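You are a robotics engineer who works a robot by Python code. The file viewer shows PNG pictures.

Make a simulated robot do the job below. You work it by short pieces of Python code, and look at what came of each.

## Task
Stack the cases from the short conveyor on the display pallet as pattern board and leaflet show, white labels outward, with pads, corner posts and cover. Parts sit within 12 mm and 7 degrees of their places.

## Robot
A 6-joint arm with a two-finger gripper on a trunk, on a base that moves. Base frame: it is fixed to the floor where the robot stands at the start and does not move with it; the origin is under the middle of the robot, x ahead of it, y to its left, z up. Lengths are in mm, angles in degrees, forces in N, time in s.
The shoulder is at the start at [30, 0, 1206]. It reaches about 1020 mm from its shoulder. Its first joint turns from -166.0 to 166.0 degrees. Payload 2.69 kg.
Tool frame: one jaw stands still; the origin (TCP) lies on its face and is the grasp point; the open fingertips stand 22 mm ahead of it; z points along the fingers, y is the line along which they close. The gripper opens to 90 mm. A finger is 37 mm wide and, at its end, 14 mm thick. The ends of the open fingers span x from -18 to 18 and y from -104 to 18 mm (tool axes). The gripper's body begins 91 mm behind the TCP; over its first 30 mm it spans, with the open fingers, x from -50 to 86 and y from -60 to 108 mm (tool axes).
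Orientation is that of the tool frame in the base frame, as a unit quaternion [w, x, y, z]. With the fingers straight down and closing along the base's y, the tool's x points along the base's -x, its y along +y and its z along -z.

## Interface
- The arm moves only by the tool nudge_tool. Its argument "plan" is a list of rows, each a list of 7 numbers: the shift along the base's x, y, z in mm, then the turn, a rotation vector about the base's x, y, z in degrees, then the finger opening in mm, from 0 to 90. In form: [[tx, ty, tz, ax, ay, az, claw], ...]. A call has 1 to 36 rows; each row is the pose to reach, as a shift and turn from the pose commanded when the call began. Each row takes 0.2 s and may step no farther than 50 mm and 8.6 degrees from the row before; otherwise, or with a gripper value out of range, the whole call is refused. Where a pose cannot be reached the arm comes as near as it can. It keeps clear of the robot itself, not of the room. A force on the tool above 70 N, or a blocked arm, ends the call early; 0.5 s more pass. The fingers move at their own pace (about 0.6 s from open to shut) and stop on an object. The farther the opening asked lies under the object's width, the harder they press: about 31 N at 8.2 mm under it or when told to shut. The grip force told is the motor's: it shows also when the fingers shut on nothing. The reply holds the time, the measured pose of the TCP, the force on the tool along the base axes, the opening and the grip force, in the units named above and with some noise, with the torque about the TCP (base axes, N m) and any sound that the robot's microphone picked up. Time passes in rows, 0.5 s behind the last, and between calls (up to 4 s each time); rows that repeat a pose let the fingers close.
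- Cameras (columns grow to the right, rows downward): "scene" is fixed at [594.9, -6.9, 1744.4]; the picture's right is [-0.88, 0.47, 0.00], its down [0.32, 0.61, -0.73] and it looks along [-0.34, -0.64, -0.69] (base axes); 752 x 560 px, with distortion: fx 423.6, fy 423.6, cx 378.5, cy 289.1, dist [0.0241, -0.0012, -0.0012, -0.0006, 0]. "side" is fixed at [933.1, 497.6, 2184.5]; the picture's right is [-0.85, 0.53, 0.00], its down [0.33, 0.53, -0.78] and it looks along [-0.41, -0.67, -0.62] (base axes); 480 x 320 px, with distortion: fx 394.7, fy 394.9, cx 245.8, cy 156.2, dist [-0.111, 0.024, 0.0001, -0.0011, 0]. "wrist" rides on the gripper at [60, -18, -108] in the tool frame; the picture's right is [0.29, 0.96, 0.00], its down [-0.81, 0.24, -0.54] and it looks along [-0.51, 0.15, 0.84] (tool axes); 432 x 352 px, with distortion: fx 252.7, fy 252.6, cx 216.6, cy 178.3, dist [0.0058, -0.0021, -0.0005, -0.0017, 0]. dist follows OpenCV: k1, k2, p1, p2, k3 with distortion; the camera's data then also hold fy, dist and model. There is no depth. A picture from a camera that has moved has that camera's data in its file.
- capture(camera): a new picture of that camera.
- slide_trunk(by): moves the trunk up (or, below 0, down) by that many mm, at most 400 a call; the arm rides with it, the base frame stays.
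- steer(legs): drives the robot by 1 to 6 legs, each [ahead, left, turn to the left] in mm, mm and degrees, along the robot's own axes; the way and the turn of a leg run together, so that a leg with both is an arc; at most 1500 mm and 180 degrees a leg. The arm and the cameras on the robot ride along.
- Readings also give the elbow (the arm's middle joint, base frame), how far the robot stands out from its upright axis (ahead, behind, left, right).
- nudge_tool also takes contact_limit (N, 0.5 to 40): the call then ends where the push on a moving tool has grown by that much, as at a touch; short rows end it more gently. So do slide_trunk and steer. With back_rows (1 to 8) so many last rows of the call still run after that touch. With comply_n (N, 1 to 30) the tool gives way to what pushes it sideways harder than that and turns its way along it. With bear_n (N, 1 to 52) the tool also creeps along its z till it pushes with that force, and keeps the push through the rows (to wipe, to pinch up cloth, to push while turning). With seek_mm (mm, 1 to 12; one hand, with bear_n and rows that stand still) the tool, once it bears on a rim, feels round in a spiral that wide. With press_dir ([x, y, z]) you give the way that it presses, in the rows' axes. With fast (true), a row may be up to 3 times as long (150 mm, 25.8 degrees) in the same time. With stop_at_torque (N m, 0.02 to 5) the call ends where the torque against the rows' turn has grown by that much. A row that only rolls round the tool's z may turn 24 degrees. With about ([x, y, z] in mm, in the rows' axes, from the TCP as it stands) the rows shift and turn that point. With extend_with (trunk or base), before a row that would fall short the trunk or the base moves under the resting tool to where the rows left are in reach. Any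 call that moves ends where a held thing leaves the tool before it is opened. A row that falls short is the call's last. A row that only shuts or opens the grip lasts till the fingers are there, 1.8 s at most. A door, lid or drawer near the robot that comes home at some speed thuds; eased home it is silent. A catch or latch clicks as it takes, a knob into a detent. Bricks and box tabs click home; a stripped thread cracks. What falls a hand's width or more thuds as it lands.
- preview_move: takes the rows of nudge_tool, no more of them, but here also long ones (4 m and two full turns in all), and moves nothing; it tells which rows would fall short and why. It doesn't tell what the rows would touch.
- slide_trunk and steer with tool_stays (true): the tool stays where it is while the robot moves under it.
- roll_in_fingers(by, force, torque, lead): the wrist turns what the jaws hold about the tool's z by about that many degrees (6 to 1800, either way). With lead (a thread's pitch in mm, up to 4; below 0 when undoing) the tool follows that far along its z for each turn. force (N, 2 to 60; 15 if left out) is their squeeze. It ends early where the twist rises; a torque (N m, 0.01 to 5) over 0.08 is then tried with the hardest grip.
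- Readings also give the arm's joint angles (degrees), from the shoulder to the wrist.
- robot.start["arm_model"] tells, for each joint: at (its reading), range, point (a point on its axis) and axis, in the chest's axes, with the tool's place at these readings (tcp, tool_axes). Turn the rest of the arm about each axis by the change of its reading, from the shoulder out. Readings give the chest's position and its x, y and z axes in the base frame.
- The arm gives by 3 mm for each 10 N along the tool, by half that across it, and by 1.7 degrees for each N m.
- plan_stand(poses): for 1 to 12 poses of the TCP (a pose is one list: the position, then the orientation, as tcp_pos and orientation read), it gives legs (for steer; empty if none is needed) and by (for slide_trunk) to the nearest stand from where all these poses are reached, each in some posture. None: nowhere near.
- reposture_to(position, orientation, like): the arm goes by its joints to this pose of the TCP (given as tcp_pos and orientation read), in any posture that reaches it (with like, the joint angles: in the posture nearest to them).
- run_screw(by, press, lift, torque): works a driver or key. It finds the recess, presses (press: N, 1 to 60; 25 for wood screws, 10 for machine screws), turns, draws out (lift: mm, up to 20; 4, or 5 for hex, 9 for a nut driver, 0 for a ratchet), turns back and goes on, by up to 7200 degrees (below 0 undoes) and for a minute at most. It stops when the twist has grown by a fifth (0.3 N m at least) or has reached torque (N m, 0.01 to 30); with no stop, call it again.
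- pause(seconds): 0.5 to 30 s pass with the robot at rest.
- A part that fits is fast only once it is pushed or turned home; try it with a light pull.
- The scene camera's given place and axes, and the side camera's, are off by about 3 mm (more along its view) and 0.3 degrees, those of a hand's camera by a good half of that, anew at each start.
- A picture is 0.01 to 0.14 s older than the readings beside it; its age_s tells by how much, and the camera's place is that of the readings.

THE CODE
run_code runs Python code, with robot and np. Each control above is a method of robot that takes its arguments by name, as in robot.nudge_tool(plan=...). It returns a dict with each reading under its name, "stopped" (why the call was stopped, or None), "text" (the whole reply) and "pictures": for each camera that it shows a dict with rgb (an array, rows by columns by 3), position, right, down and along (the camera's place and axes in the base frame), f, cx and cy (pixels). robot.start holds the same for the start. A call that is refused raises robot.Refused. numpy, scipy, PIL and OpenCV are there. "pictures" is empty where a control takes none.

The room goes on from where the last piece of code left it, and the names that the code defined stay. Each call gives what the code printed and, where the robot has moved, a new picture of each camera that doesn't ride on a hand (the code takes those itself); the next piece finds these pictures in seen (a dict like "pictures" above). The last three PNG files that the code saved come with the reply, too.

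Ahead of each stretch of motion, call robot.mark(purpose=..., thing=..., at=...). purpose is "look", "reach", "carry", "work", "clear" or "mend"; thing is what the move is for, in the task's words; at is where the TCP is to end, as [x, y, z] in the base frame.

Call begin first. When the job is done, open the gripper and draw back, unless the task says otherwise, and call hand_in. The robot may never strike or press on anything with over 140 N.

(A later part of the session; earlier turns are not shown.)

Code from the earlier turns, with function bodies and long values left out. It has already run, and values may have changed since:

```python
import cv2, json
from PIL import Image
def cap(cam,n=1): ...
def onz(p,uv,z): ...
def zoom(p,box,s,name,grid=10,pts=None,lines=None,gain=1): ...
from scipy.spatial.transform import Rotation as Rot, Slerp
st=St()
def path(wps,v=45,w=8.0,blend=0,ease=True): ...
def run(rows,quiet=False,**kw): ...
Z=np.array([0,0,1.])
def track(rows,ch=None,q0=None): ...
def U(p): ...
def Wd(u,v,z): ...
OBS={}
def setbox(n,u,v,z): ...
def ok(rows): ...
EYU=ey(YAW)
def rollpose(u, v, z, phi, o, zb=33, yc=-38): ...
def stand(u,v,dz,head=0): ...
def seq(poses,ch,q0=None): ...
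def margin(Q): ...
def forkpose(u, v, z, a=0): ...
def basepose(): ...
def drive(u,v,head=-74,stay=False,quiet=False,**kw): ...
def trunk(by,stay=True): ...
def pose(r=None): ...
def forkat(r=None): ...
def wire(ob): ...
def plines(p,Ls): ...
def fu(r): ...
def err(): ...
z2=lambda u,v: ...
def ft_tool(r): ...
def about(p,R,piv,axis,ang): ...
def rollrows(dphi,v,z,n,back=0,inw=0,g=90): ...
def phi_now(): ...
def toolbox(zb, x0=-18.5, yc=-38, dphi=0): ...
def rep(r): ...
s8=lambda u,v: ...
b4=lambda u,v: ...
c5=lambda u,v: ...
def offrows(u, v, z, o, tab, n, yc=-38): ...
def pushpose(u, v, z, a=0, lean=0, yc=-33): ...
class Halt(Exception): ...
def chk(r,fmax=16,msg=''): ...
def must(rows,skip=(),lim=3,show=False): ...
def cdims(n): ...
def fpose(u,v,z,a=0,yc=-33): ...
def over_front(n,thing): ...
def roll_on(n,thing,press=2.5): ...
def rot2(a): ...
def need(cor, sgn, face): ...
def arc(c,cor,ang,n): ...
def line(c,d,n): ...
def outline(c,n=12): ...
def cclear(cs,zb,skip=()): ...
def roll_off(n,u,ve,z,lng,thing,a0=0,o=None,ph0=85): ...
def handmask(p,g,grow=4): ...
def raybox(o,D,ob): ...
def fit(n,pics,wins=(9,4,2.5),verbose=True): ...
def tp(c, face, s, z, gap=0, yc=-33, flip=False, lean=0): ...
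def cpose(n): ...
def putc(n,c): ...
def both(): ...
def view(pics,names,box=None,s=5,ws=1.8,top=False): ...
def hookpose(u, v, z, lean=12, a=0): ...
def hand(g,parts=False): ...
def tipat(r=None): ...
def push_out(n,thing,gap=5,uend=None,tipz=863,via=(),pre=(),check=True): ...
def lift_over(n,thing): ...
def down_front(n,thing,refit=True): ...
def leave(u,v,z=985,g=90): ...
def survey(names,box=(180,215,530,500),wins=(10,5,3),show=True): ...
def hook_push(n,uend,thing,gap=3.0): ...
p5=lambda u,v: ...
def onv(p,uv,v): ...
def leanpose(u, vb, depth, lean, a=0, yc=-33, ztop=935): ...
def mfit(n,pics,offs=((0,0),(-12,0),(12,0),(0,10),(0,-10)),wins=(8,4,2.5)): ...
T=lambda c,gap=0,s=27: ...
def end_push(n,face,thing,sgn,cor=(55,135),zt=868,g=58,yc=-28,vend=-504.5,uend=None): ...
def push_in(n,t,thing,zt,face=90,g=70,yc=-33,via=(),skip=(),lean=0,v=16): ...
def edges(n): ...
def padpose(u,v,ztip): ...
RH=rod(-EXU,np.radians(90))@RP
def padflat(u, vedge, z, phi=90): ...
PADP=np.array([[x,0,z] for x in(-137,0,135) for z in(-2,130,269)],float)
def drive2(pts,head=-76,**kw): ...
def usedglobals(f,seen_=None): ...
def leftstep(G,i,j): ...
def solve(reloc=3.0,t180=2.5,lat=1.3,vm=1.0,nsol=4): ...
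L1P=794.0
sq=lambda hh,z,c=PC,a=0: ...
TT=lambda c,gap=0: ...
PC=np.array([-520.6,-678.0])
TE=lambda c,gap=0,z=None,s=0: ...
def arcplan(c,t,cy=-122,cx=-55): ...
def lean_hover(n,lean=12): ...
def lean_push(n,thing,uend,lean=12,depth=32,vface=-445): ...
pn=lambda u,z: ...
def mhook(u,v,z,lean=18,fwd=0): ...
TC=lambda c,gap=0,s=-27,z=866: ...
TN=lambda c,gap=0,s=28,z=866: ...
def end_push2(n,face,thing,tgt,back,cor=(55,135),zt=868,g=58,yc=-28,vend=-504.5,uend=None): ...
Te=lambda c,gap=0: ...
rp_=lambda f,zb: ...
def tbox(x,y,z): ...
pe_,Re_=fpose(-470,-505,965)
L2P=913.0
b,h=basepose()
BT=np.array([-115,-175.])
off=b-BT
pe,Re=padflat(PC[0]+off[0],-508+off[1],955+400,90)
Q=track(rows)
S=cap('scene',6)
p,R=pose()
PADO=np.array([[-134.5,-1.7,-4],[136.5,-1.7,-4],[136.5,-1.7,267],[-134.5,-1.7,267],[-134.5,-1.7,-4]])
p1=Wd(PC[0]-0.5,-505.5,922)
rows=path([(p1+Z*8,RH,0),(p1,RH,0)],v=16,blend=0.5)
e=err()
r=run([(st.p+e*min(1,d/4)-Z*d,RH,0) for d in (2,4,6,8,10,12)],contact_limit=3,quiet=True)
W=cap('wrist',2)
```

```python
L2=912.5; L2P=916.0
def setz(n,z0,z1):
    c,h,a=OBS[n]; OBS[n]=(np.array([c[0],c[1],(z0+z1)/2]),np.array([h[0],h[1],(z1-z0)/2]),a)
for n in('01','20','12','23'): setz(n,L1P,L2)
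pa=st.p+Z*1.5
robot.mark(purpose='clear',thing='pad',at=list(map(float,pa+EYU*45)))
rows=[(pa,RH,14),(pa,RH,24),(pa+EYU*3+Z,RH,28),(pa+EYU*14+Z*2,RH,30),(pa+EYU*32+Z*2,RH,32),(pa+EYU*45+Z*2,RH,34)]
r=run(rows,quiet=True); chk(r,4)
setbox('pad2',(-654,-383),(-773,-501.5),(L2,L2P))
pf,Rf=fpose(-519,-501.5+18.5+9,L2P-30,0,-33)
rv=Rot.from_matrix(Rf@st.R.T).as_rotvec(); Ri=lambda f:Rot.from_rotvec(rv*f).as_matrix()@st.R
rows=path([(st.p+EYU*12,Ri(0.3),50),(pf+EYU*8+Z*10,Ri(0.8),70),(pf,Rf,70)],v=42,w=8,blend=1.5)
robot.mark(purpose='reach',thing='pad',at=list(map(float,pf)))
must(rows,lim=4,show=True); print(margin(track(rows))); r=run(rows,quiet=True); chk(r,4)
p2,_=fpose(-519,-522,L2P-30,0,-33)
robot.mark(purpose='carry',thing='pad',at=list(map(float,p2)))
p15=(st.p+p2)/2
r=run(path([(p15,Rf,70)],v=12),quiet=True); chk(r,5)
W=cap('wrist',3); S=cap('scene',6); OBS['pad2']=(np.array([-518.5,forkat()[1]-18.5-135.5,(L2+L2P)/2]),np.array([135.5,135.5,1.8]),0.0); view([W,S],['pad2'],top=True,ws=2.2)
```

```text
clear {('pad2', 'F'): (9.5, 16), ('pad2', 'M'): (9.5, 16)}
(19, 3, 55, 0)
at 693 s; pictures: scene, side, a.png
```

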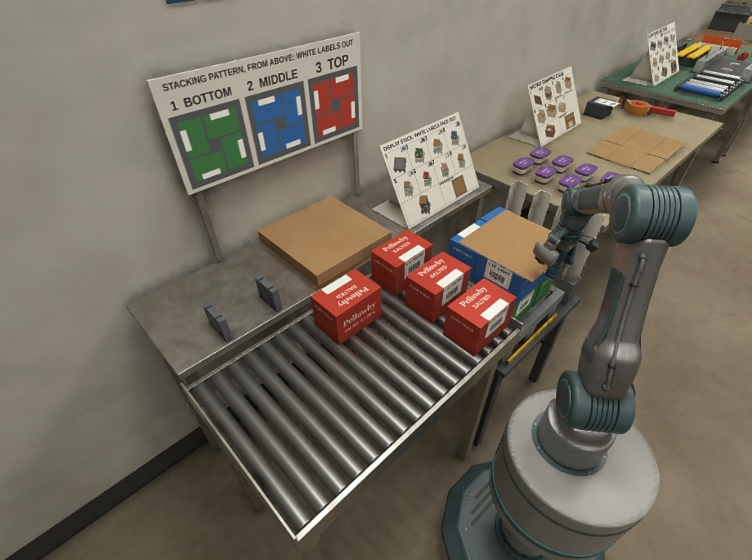

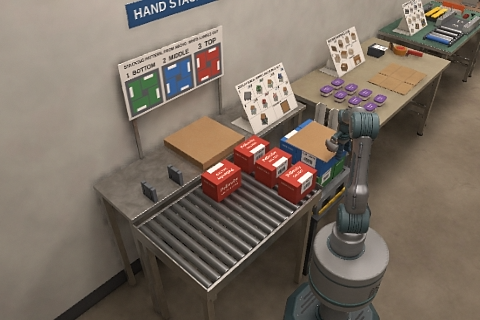

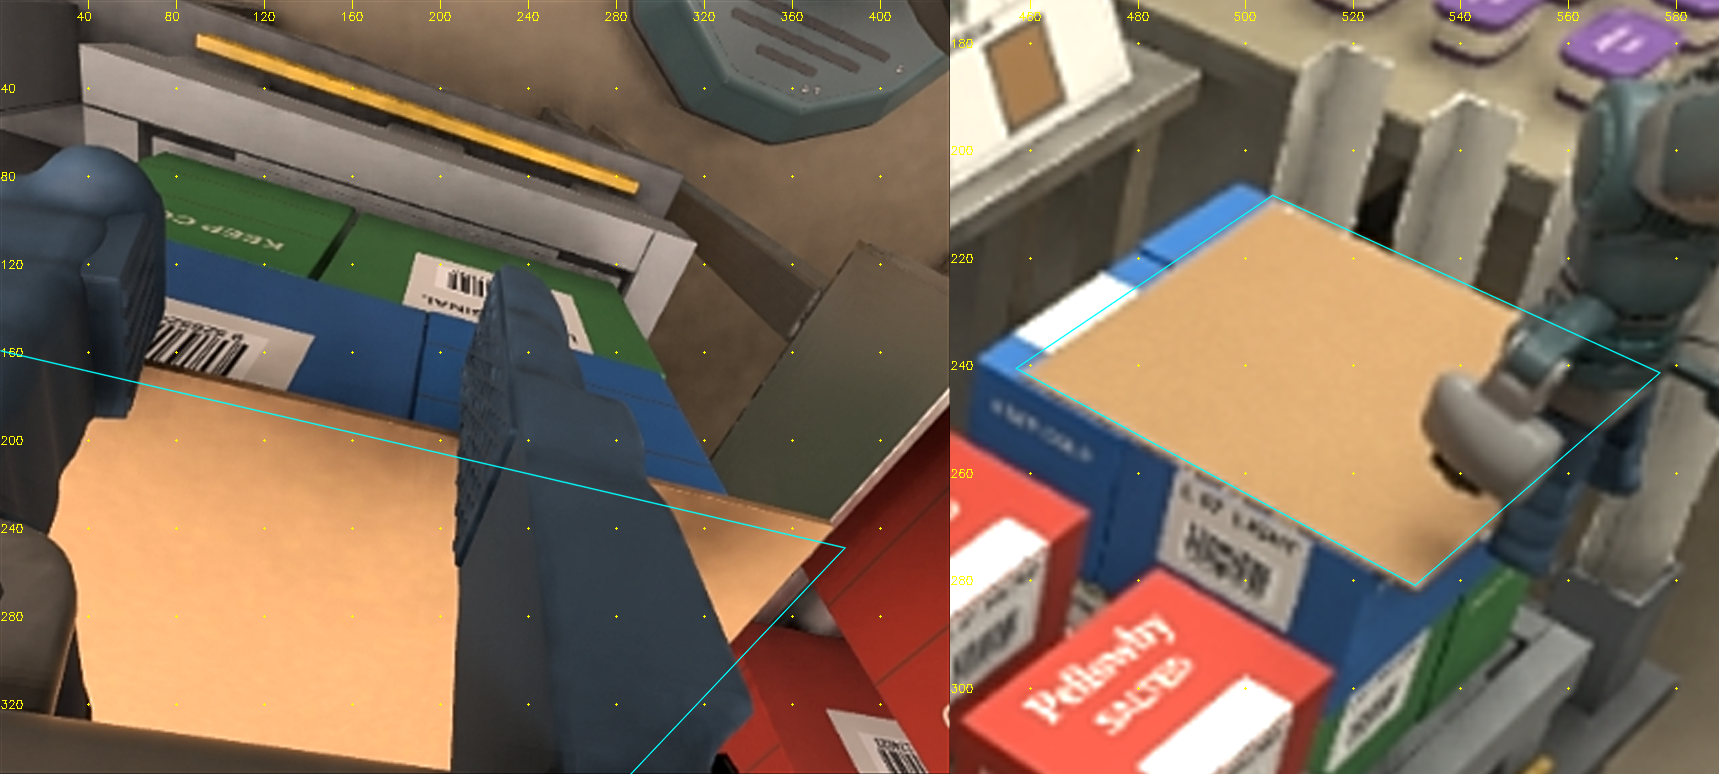

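```python
r=run(path([(p2,Rf,70)],v=12),quiet=True); rep(r); chk(r,6)
pe_,Re_=fpose(-500,-500,975)
robot.mark(purpose='clear',thing='pad',at=list(map(float,pe_)))
rows=path([(st.p+EYU*8+Z*8,Rf,70),(pe_,Re_,70)],v=40,blend=0.4); r=run(rows,quiet=True); chk(r,4)
OBS['pad2']=(np.array([-518.5,-535.5-135.5,(L2+L2P)/2]),np.array([135.5,135.5,1.8]),0.0)
W=cap('wrist',3); S=cap('scene',6); view([W,S],['pad2'],top=True,ws=2.2)
```

```text
phi -0.1 Fw [ 1.9  6.2 -0.1] Ft [6.2 1.8 0.1] Mt [-0.07, 0.01, 0.33] fork [-523.6 -520.7  883.4] J [47.5, 16.6, 0.0, 106.6, -0.1, 57.0, -49.3] 
  phi -0.1 Fw [ 1.9  6.2 -0.1] Ft [6.2 1.8 0.1] Mt [-0.07, 0.01, 0.33] fork [-523.6 -520.7  883.4] J [47.5, 16.6, 0.0, 106.6, -0.1, 57.0, -49.3] 
None
Traceback (most recent call last):
  File "code183", line 1, in <module>
    r=run(path([(p2,Rf,70)],v=12),quiet=True); rep(r); chk(r,6)
                                                       ~~~^^^^^
  File "code52", line 4, in chk
    if r['stopped'] or np.linalg.norm(r['force'])>fmax: rep(r); print(r['stopped']); raise Halt(msg)
                                                                                     ^^^^^^^^^^^^^^^
Halt
at 694 s; pictures: scene, side
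```

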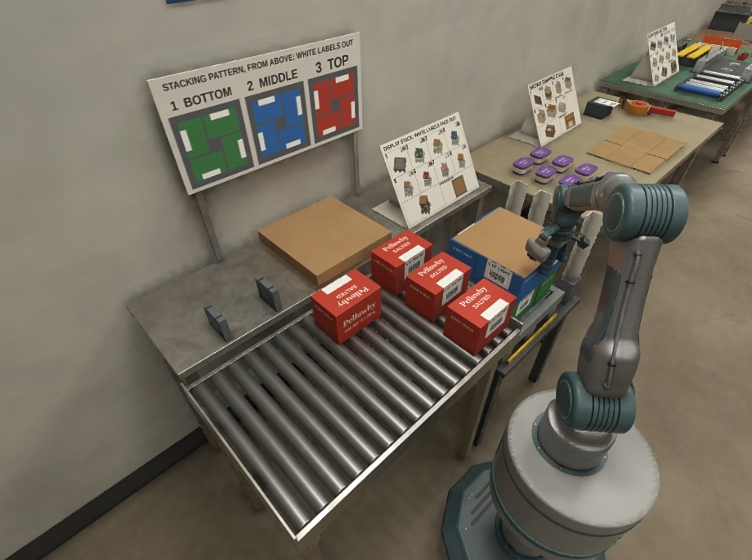

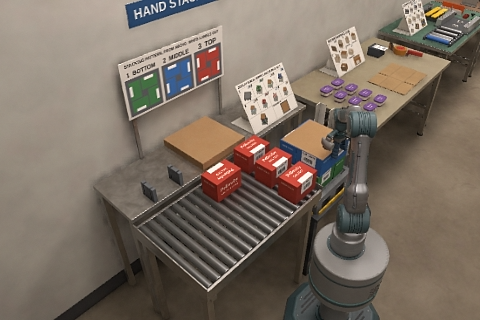

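```python
pe_,Re_=fpose(-500,-500,975)
robot.mark(purpose='clear',thing='pad',at=list(map(float,pe_)))
rows=path([(st.p+EYU*9+Z*5,Rf,70),(pe_,Re_,70)],v=40,blend=0.4); r=run(rows,quiet=True); chk(r,4)
OBS['pad2']=(np.array([-518.5,-535.5-135.5,(L2+L2P)/2]),np.array([135.5,135.5,1.8]),0.0)
W=cap('wrist',3); S=cap('scene',6); view([W,S],['pad2'],top=True,ws=2.2)
```

```text
at 695 s; pictures: scene, side, a.png
```

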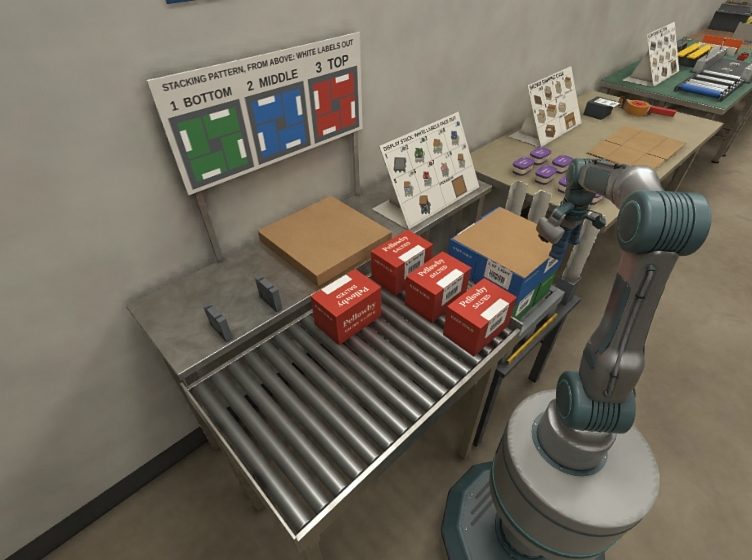

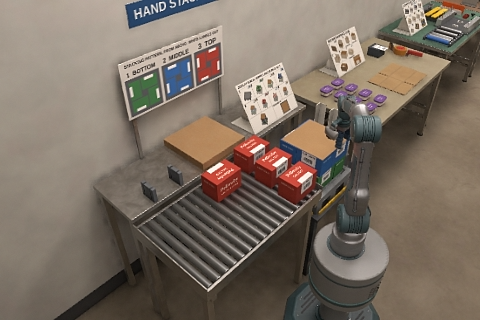

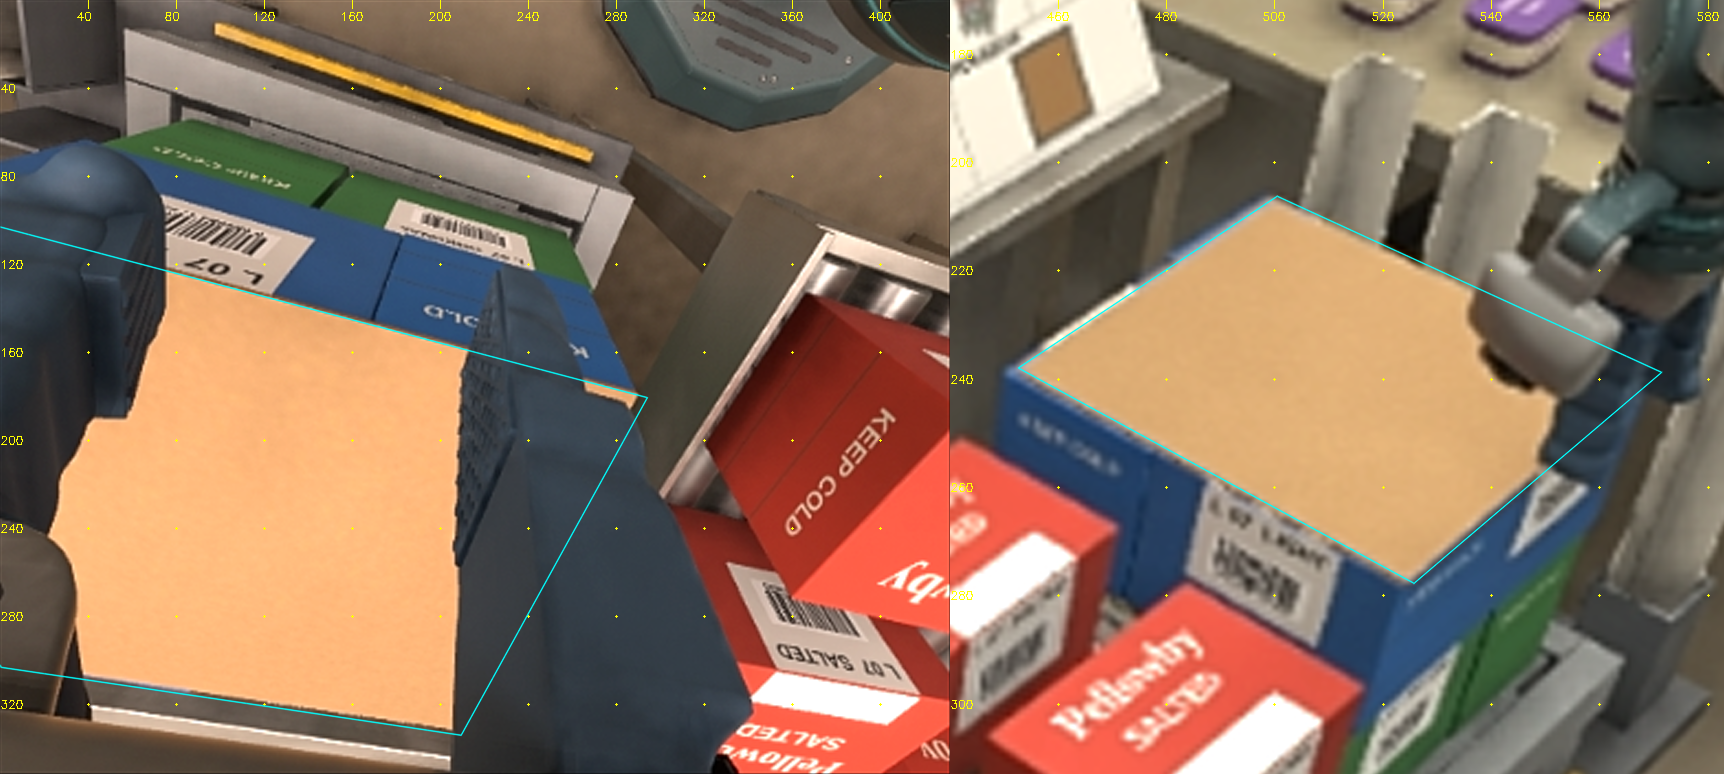

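```python
OBS['pad2']=(np.array([-522,-671,(L2+L2P)/2]),np.array([135.5,135.5,1.8]),0.0)
S=cap('scene',10)
src=np.float32([[148,79],[358,32],[361,128],[190,193]]); dst=np.float32([[0,0],[1200,0],[1200,620],[0,620]])
im=cv2.warpPerspective(S['rgb'],cv2.getPerspectiveTransform(src,dst),(1200,620),flags=cv2.INTER_CUBIC); Image.fromarray(im).save('a.png')
```

```text
at 695 s; pictures: a.png
```

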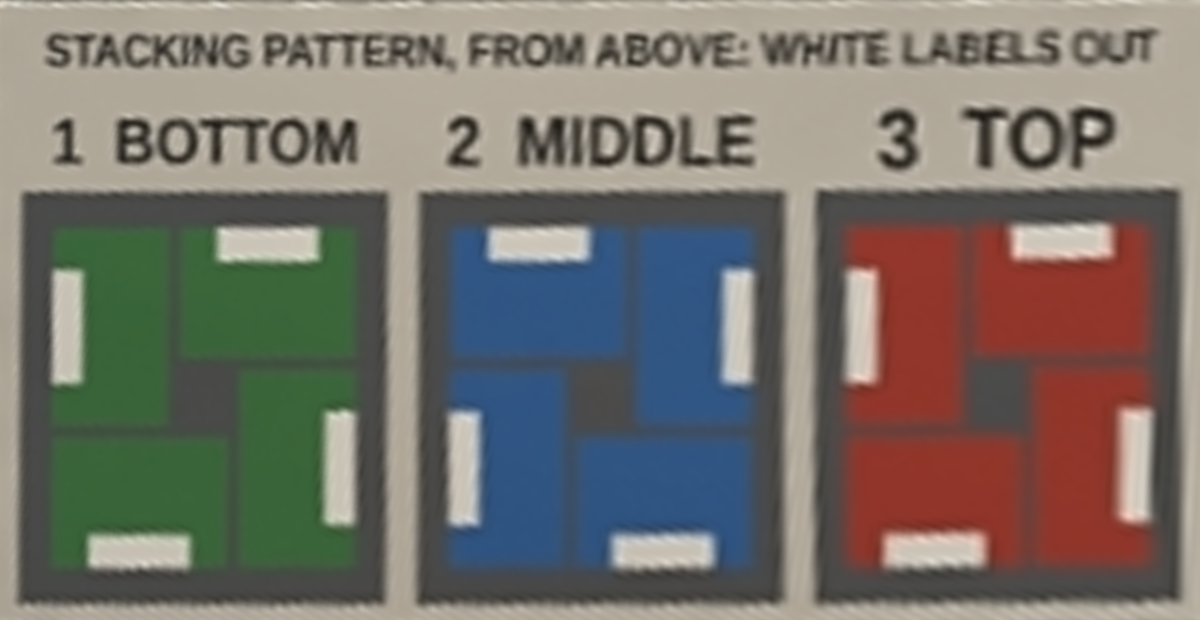

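```python
robot.mark(purpose='reach',thing='red case',at=list(map(float,fpose(-193,-636,863)[0])))
r=drive(350,-166,-76)
push_out('02','red case',gap=4.5,uend=-197,pre=[(*fpose(-120,-600,975),70)])
lift_over('02','red case')
w=cap('wrist',2); x0=cpose('02'); x=fit('02',[w],wins=(6,3)); view([w],['02'])
if x is None or np.abs(x-x0).max()>6: putc('02',x0); raise Halt('fit')
down_front('02','red case'); roll_on('02','red case')
```

```text
t 698.0 tcp [123.5, -475.0, 993.0] F [0.4, -0.3, -0.1] M [-0.01, 0.01, -0.04] open 69.9 0.2 J [48.0, 8.0, 0.0, 103.8, 0.1, 68.3, -50.4] stop None
  base [ 343.1 -163.2] -76.3 tcp [ -12.2 -490.6  993. ]
  fit 02 [-195.2 -556.    -0.6] moved [-2.5  0.7 -0.2] n 36 inl 0.94
  phi 0.3 Fw [-0.1 -4.   1.7] Ft [-4.  -0.1 -1.7] Mt [0.12, 0.04, -0.19] fork [-200.  -573.1  865.1] J [50.9, 35.4, 0.0, 79.2, 0.0, 64.9, -53.5] 
  face at -445.0
  fit 02 [-195.9 -501.8   -0.7] moved [-0.9 -2.  -0.7] n 78 inl 0.87
  phi 0.0 Fw [-1.2 -0.8  1. ] Ft [-0.8 -1.2 -1. ] Mt [-0.04, -0.05, 0.04] fork [-196.7 -426.4  827. ] J [62.9, 27.9, 0.0, 98.4, 0.1, 53.5, -65.6] stopped in row 6: the force on the tool changed by as much as was asked; the commanded pose now lies on the row's line, as far along as the tool got
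  phi 39.5 Fw [-0.3  7.3  5.7] Ft [ 2.  -0.4 -9. ] Mt [-0.04, -0.39, -0.04] fork [-198.1 -432.   795.4] J [79.5, 30.8, 0.0, 111.1, 57.7, 48.2, -125.8] 
  phi 88.6 Fw [ -0.5   0.2 -11.4] Ft [11.4 -0.6  0. ] Mt [0.02, -0.3, 0.38] fork [-196.3 -392.7  780.2] J [95.0, 55.4, 0.0, 107.9, 82.7, 90.8, -162.9] 
  weight 11.4 CoM y,z -34.0 -26.0
at 713 s; pictures: scene, side, a.png
```

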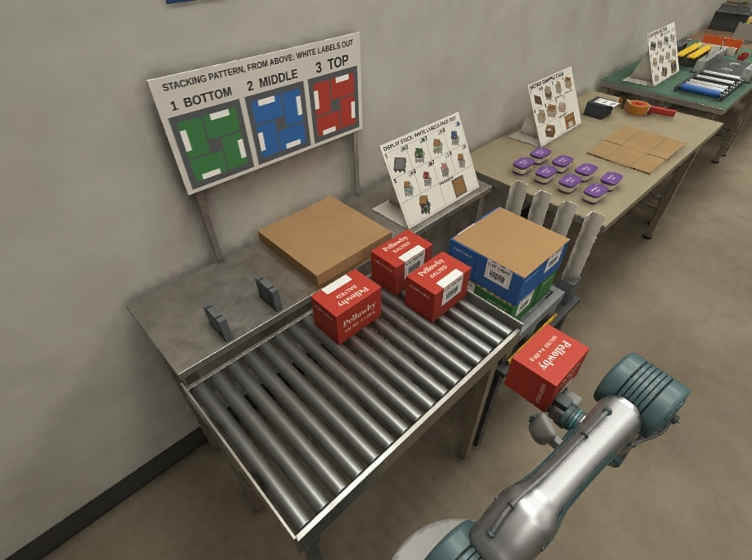

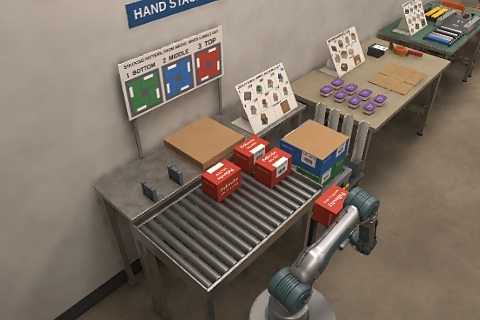

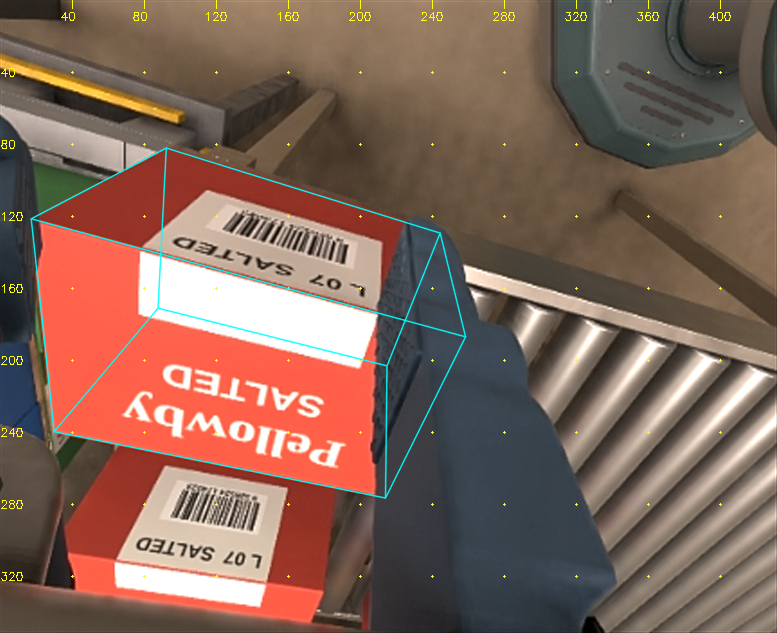

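```python
UD=PC[0]+17
robot.mark(purpose='carry',thing='red case',at=list(map(float,rollpose(UD,-540,915,0,24,29)[0])))
r=drive(40,-168,-76); rep(r)
roll_off('02',UD,-540,915,True,'red case')
L3=L2P+118; setz('02',L2P,L3)
pics=[cap('wrist',3),cap('scene',6)]; view(pics,['02','pad2'],ws=2)
```

```text
t 723.4 tcp [-331.6, -491.6, 782.1] F [0.1, 0.2, -11.1] M [-0.13, -0.47, -0.02] open 89.0 0.1 J [94.9, 55.3, 0.0, 108.0, 82.7, 90.8, -162.9] stop None
  base [  49.6 -173. ] -75.9 tcp [-454.3 -381.2  782.1]
  phi 88.7 Fw [  0.2   0.2 -11.1] Ft [11.1  0.   0.1] Mt [0.01, -0.26, 0.41] fork [-492.  -403.6  781.1] J [94.9, 55.3, 0.0, 108.0, 82.7, 90.8, -162.9] 
  joints (10, 6, 53, 0)
  phi 43.6 Fw [ 1.1  5.8 -5.5] Ft [ 8.   1.1 -0. ] Mt [-0.24, 0.13, 0.31] fork [-505.4 -501.3  891.4] J [74.9, 25.1, 0.0, 104.5, 55.8, 54.1, -112.0] 
  phi -0.1 Fw [-0.5  1.1  0.3] Ft [ 1.1 -0.5 -0.3] Mt [-0.01, -0.0, 0.04] fork [-504.6 -497.7  924.4] J [58.1, 27.4, 0.0, 83.3, -0.2, 68.8, -59.8] 
  case at [-504.6 -570.5  971.5]
at 729 s; pictures: scene, side, a.png
```

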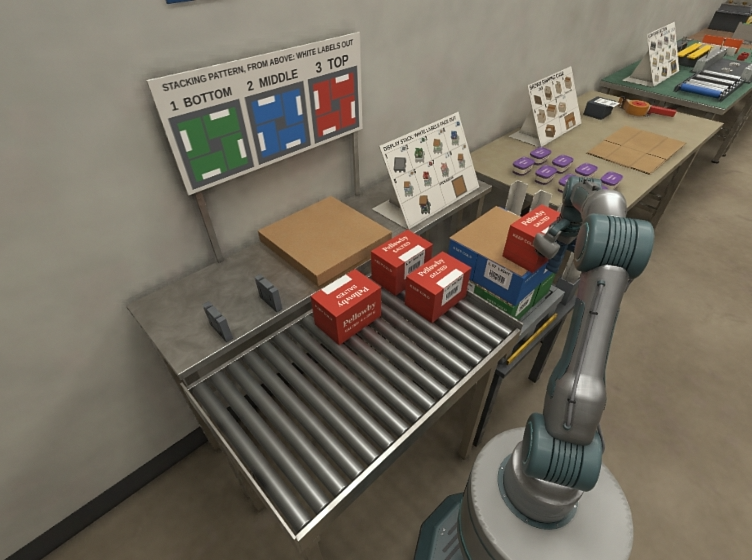

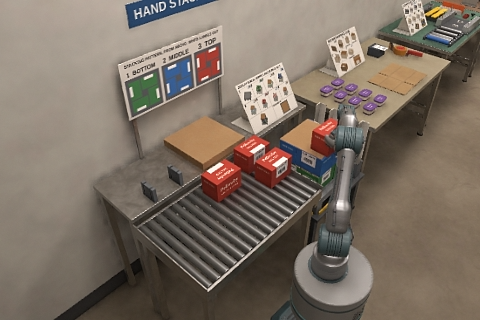

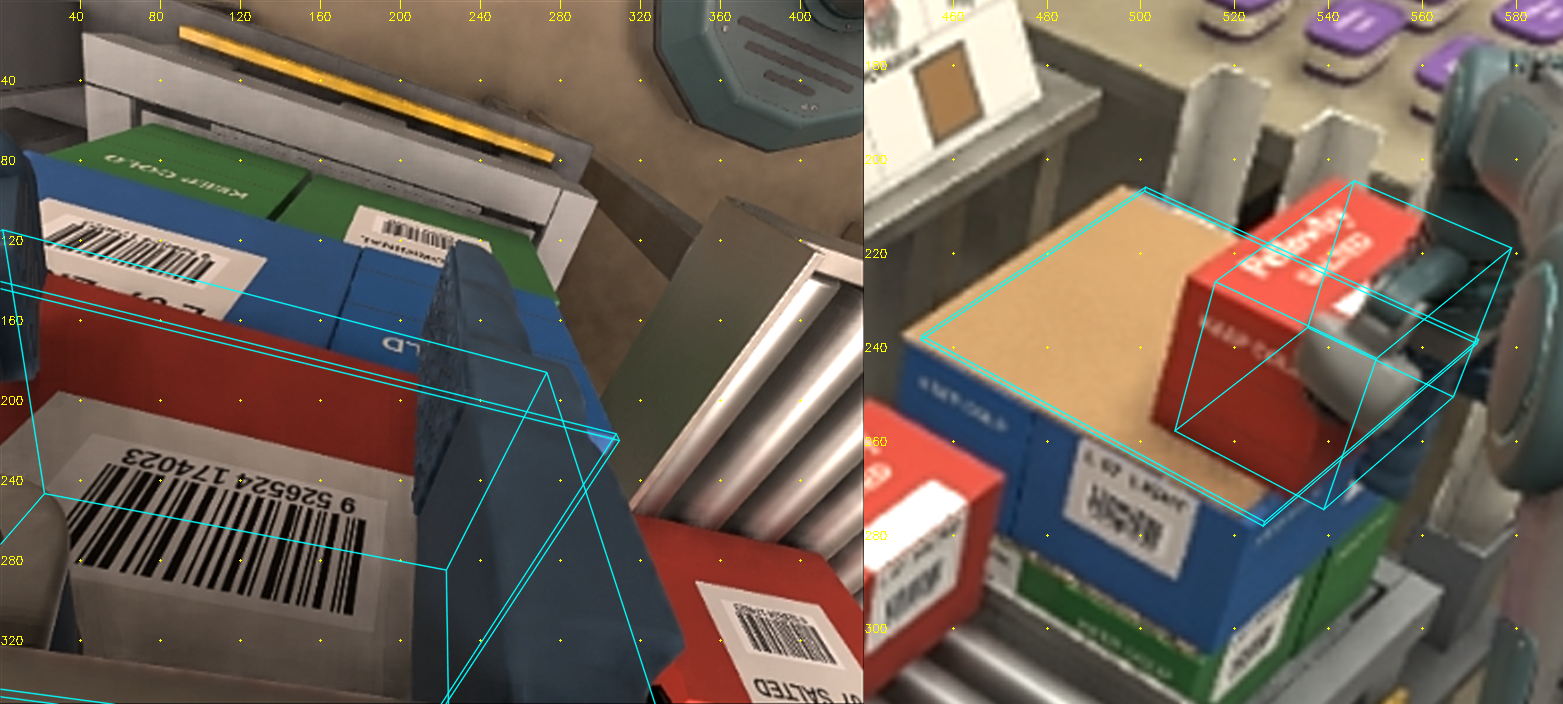

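```python
W,S=pics
print('case bottom edge',U(onz(W,[(24,135),(110,160),(206,187)],L2P)))
print('barcode',onv(W,(46,234),-528.5),onv(W,(182,262),-528.5))
zoom(S,(440,195,560,290),9,'a.png',10,gain=1.2)
zoom(W,(260,170,340,260),9,'b.png',10,gain=1.2)
print(U(onz(S,[(449.5,237),(496,205.5),(523,274.5)],L2P)))
```

```text
case bottom edge [[-575.3 -525.2  916. ]
 [-526.6 -527.4  916. ]
 [-464.9 -529.6  916. ]]
barcode [-529.4 -528.5  978.9] [-473.3 -528.5  979.3]
[[-379.7 -816.4  916. ]
 [-646.6 -819.8  916. ]
 [-389.7 -548.3  916. ]]
at 729 s; pictures: a.png, b.png
```

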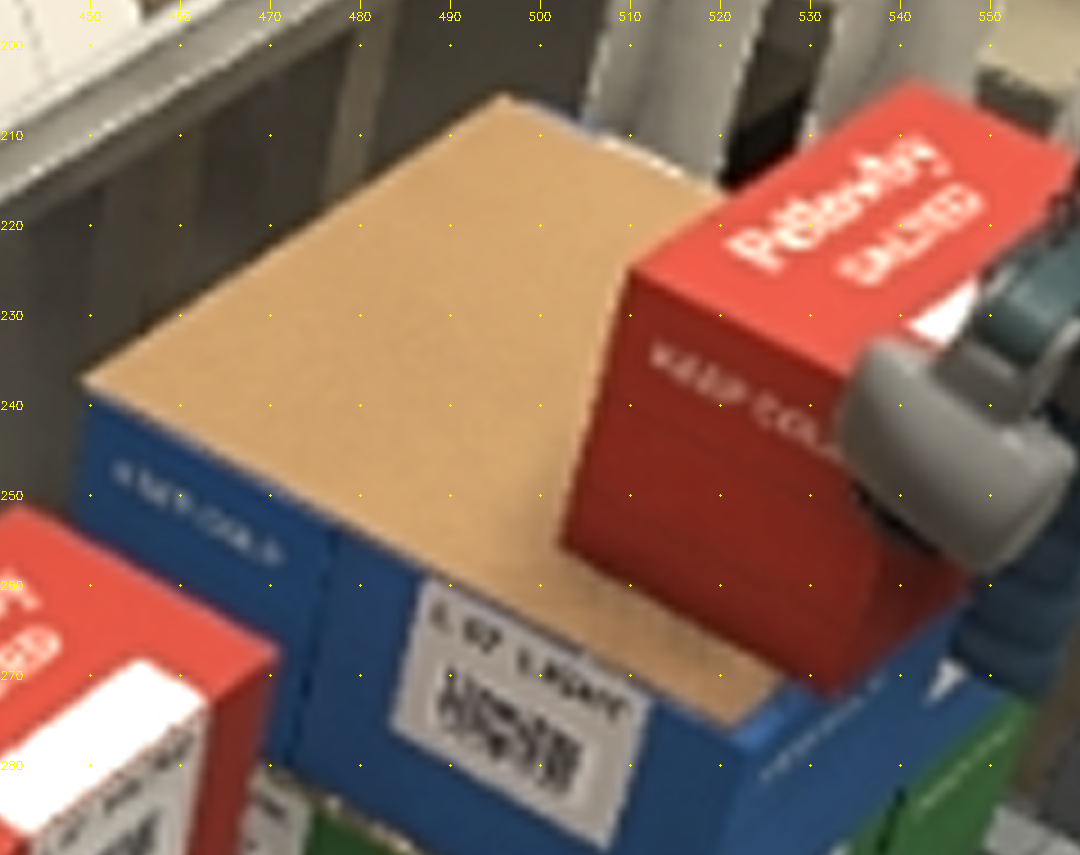

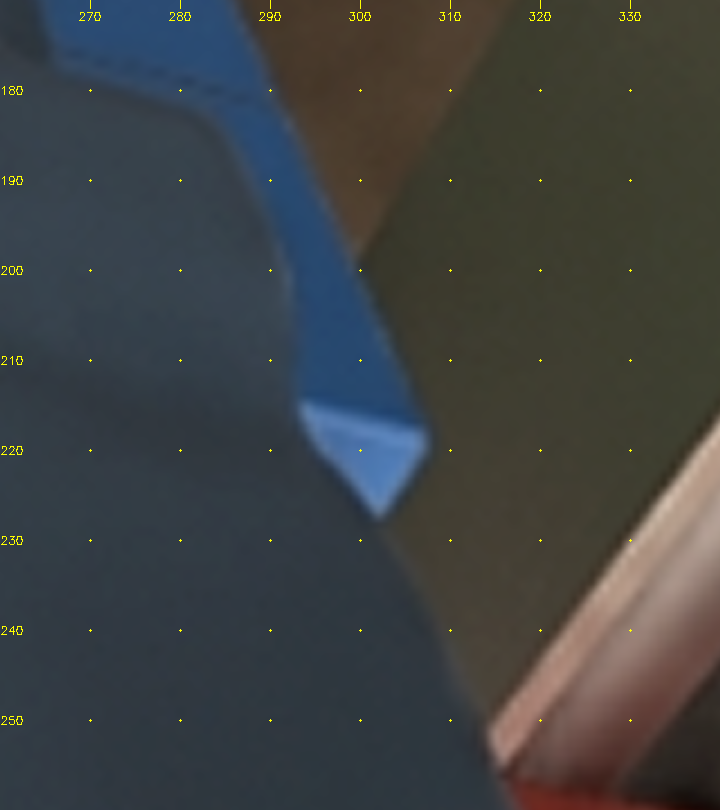

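```python
putc('02',[-503.5,-582.6,-2.3]); OBS['pad2']=(np.array([-521,-683.5,(L2+L2P)/2]),np.array([135.5,135.5,1.8]),1.4)
pe_,Re_=fpose(-430,-690,1056)
robot.mark(purpose='mend',thing='pad',at=list(map(float,leanpose(-520,-812,24,14,ztop=L2P)[0])))
rows=path([(st.p+EYU*3+Z*10,st.R,90),(st.p+EYU*3+Z*128,st.R,85),(pe_,Re_,70)],v=45,blend=0.5); must(rows,lim=0.5,show=True)
r=run(rows,quiet=True); chk(r,4)
r=drive(-70,-175,-76)
ph,Rl=leanpose(-522,-820-8,-16,14,ztop=L2P)
rows=path([(ph+Z*85+EYU*30,Rl,70),(ph,Rl,70)],v=42,blend=0.5); must(rows,lim=3,show=True); print(margin(track(rows))); r=run(rows,quiet=True); chk(r,4); print(U(err()))
W=cap('wrist',3); zoom(W,(0,0,432,250),2.4,'a.png',40,gain=1.1,lines=plines(W,[wire(OBS[n])[1] for n in ('pad2',)]))
```

```text
clear {('02', 'F'): (9.2, 3), ('02', 'M'): (10.6, 0), ('02', 'body'): (2.8, 0)}
t 732.9 tcp [-307.8, -810.4, 1077.8] F [-0.5, -0.1, -0.2] M [0.02, 0.01, -0.01] open 69.4 0.2 J [40.3, 40.3, 0.0, 40.8, 0.0, 98.4, -42.4] stop None
  base [ -73.7 -176.1] -75.9 tcp [-519.3 -694.2 1077.8]
  clear {('pad2', 'F'): (17.4, 6), ('pad2', 'M'): (17.6, 6)}
(18, 5, 74, 0)
[-1.  -0.2 -0.7]
at 735 s; pictures: scene, side, a.png
```

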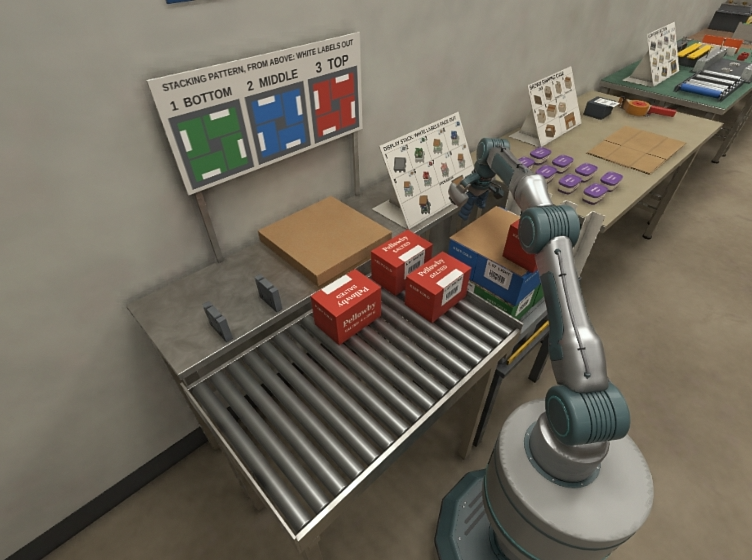

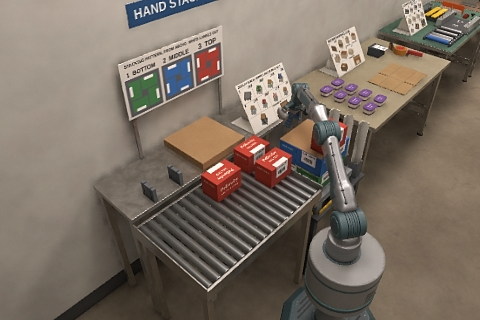

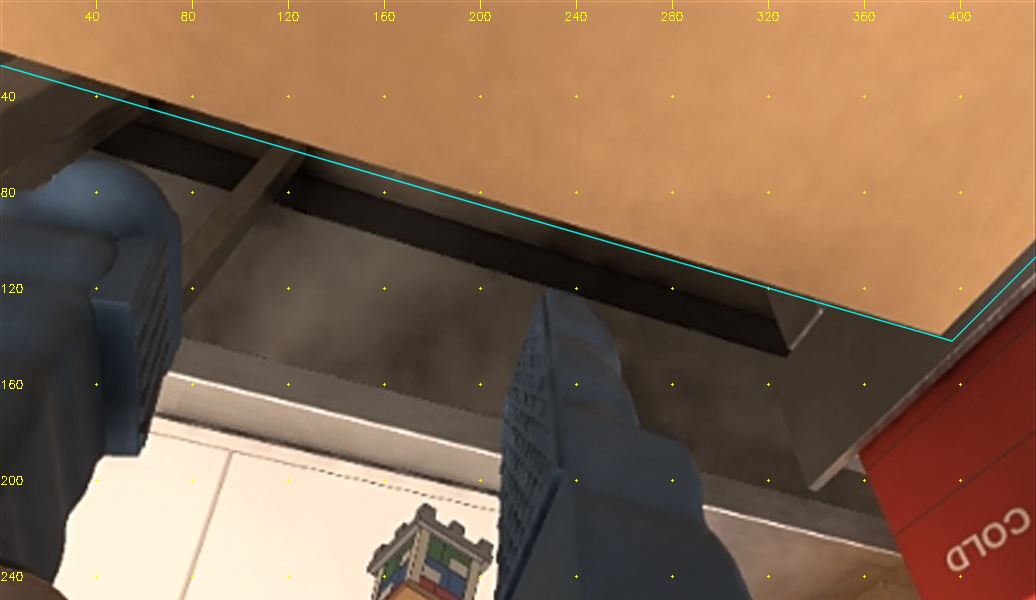

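```python
pa,_=leanpose(-524,-818-2,28,14,ztop=L2P); pb,_=leanpose(-524,-807.5,28,14,ztop=L2P)
rows=path([(pa,Rl,70)],v=24); must(rows,lim=1); r=run(rows,quiet=True); chk(r,3,'dip')
r=run([(pa+(pb-pa)*f,Rl,70) for f in (0.25,0.5,0.7,0.85,0.95,1)],quiet=True); rep(r); chk(r,16)
W=cap('wrist',3); zoom(W,(0,0,432,250),2.4,'a.png',40,gain=1.1,lines=plines(W,[[Wd(-700,-813.5,L2P),Wd(-385,-813.5,L2P),Wd(-385,-700,L2P)]]))
```

```text
phi 14.1 Fw [-0.2 -7.9  0.3] Ft [-7.7 -0.2  1.6] Mt [-0.07, -0.02, -0.37] fork [-527.3 -838.   895.1] J [34.4, 47.5, 0.0, 53.6, 9.1, 67.5, -39.5]
at 738 s; pictures: scene, side, a.png
```

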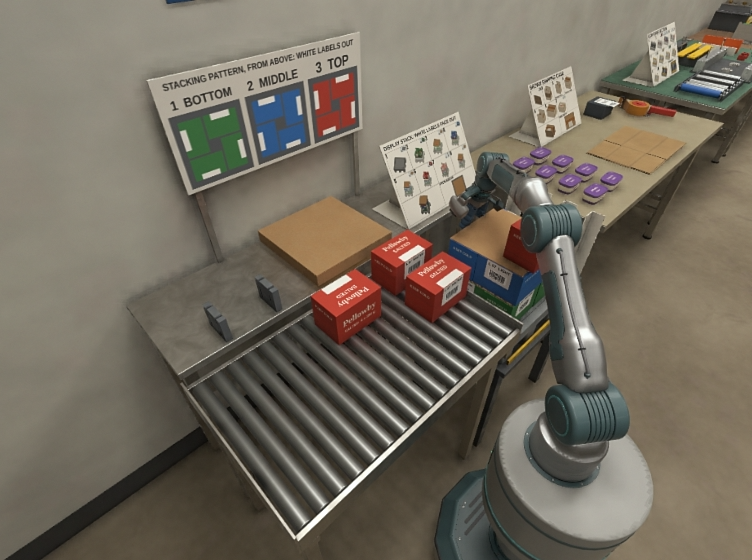

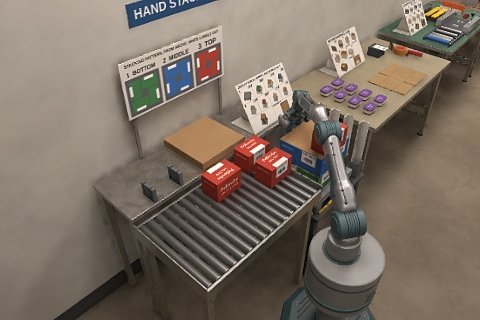

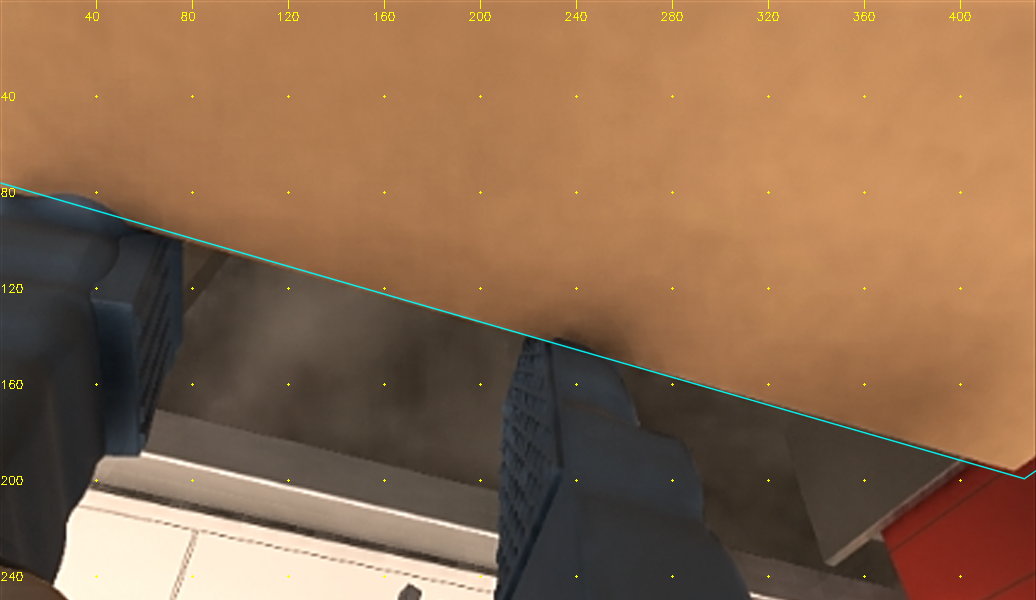

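```python
OBS['pad2']=(np.array([-522.5,-678,(L2+L2P)/2]),np.array([135.5,135.5,1.8]),0.5)
putc('02',[-502.5,-579,-2.8]); c0=cpose('02'); z3=L2P+45
TR=lambda c,gap=0,z=None:(*tp(c,90,30,z or z3,gap),70)
robot.mark(purpose='reach',thing='red case',at=list(map(float,TR(c0,1)[0])))
rows=path([(st.p-EYU*8+Z*6,Rl,70),(st.p-EYU*6+Z*55,Rl,70),(*fpose(-490,-700,1060),70),TR(c0,14,1056)],v=45,blend=0.5); must(rows,lim=0.5,show=True); print(margin(track(rows)))
r=run(rows,quiet=True); chk(r,4)
pics=both(); fit('02',pics[:1],wins=(7,3)); view(pics,['02','pad2'],ws=2)
```

```text
clear {('20', 'F'): (2.4, 0), ('pad2', 'F'): (0.4, 0), ('01', 'M'): (0.1, 0), ('20', 'M'): (14.9, 0), ('pad2', 'M'): (-0.5, 0)}
(24, 5, 69, 0)
  fit 02 [-503.8 -581.1   -1. ] moved [-1.3 -2.1  1.8] n 53 inl 0.66
at 741 s; pictures: scene, side, a.png
```

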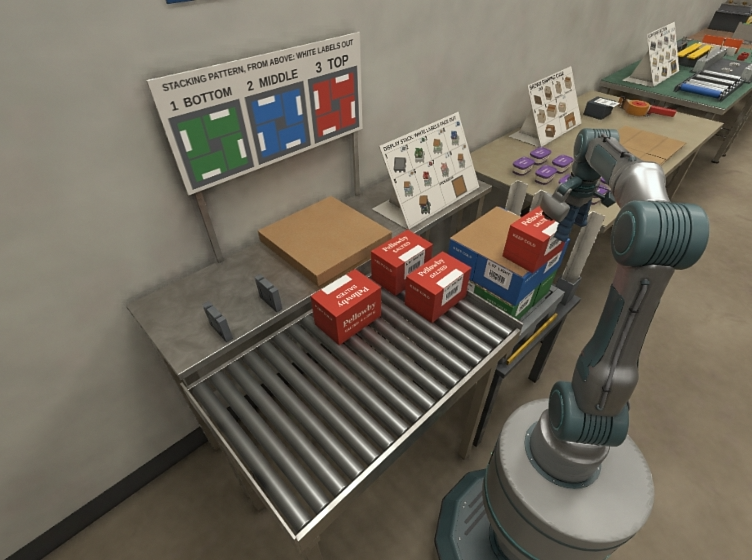

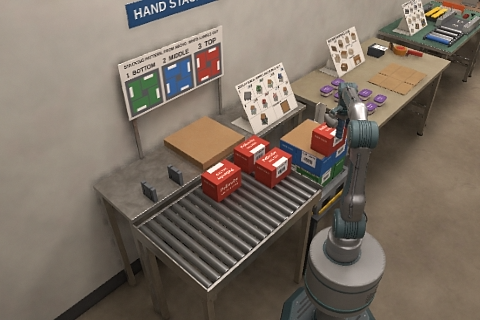

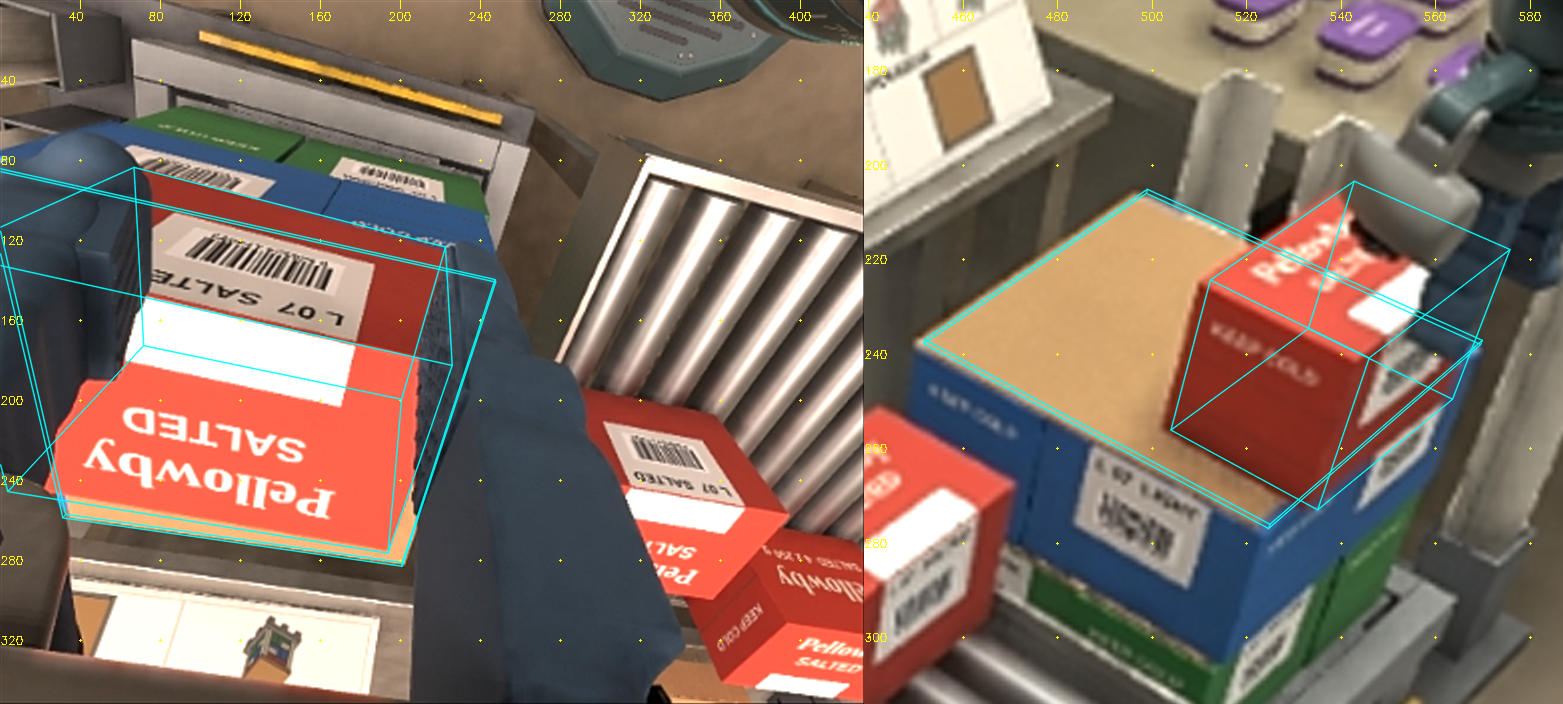

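```python
c0=cpose('02'); cs=arc(c0,(-98,-33),-44,11)
rows=path([(TR(c0,7)[0]+Z*50,*TR(c0)[1:]),TR(c0,4)],v=38,blend=0.4); must(rows,lim=1.5,show=True)
r2=[TR(c0,0)]+[TR(x) for x in cs]; must(rows+r2,skip=['02']); print(margin(track(rows+r2)))
r=run(rows,quiet=True); chk(r,4)
robot.mark(purpose='carry',thing='red case',at=list(map(float,r2[-1][0])))
r=run(r2,quiet=True); rep(r); chk(r,9); putc('02',cs[-1]); c1=cpose('02')
TE3=lambda c,gap=0,z=None,s=0:(*tp(c,180,s,z or z3,gap,-28),58)
robot.mark(purpose='reach',thing='red case',at=list(map(float,TE3(c1,1)[0])))
up=st.p+st.R[:,0]*8+Z*8
rows=path([(up,st.R,70),(up+Z*80,st.R,68),TE3(c1,16,1052)],v=42,w=8.3,blend=0.45); must(rows,lim=0.5,show=True); print(margin(track(rows)))
r=run(rows,quiet=True); chk(r,4)
pics=both(); fit('02',pics[:1]); view(pics,['02','pad2'],ws=2); print(cpose('02')[:2]-PC)
```

```text
clear {('02', 'F'): (3.7, 4), ('02', 'M'): (3.7, 4)}
(35, 5, 67, 0)
  phi -0.2 Fw [ 1.7  1.1 -0.6] Ft [1.9 0.4 0.6] Mt [0.01, -0.03, 0.18] fork [-441.3 -623.7  963.3] J [35.5, 22.3, 0.0, 85.1, -0.1, 72.7, 8.0] 
  clear {('02', 'F'): (2.7, 0), ('02', 'M'): (2.7, 0)}
(25, 5, 73, 0)
  fit 02 [-508.  -662.7  -46.1] moved [ 1.7 -4.4 -1.2] n 80 inl 0.71
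[12.6 15.3]
at 748 s; pictures: scene, side, a.png
```

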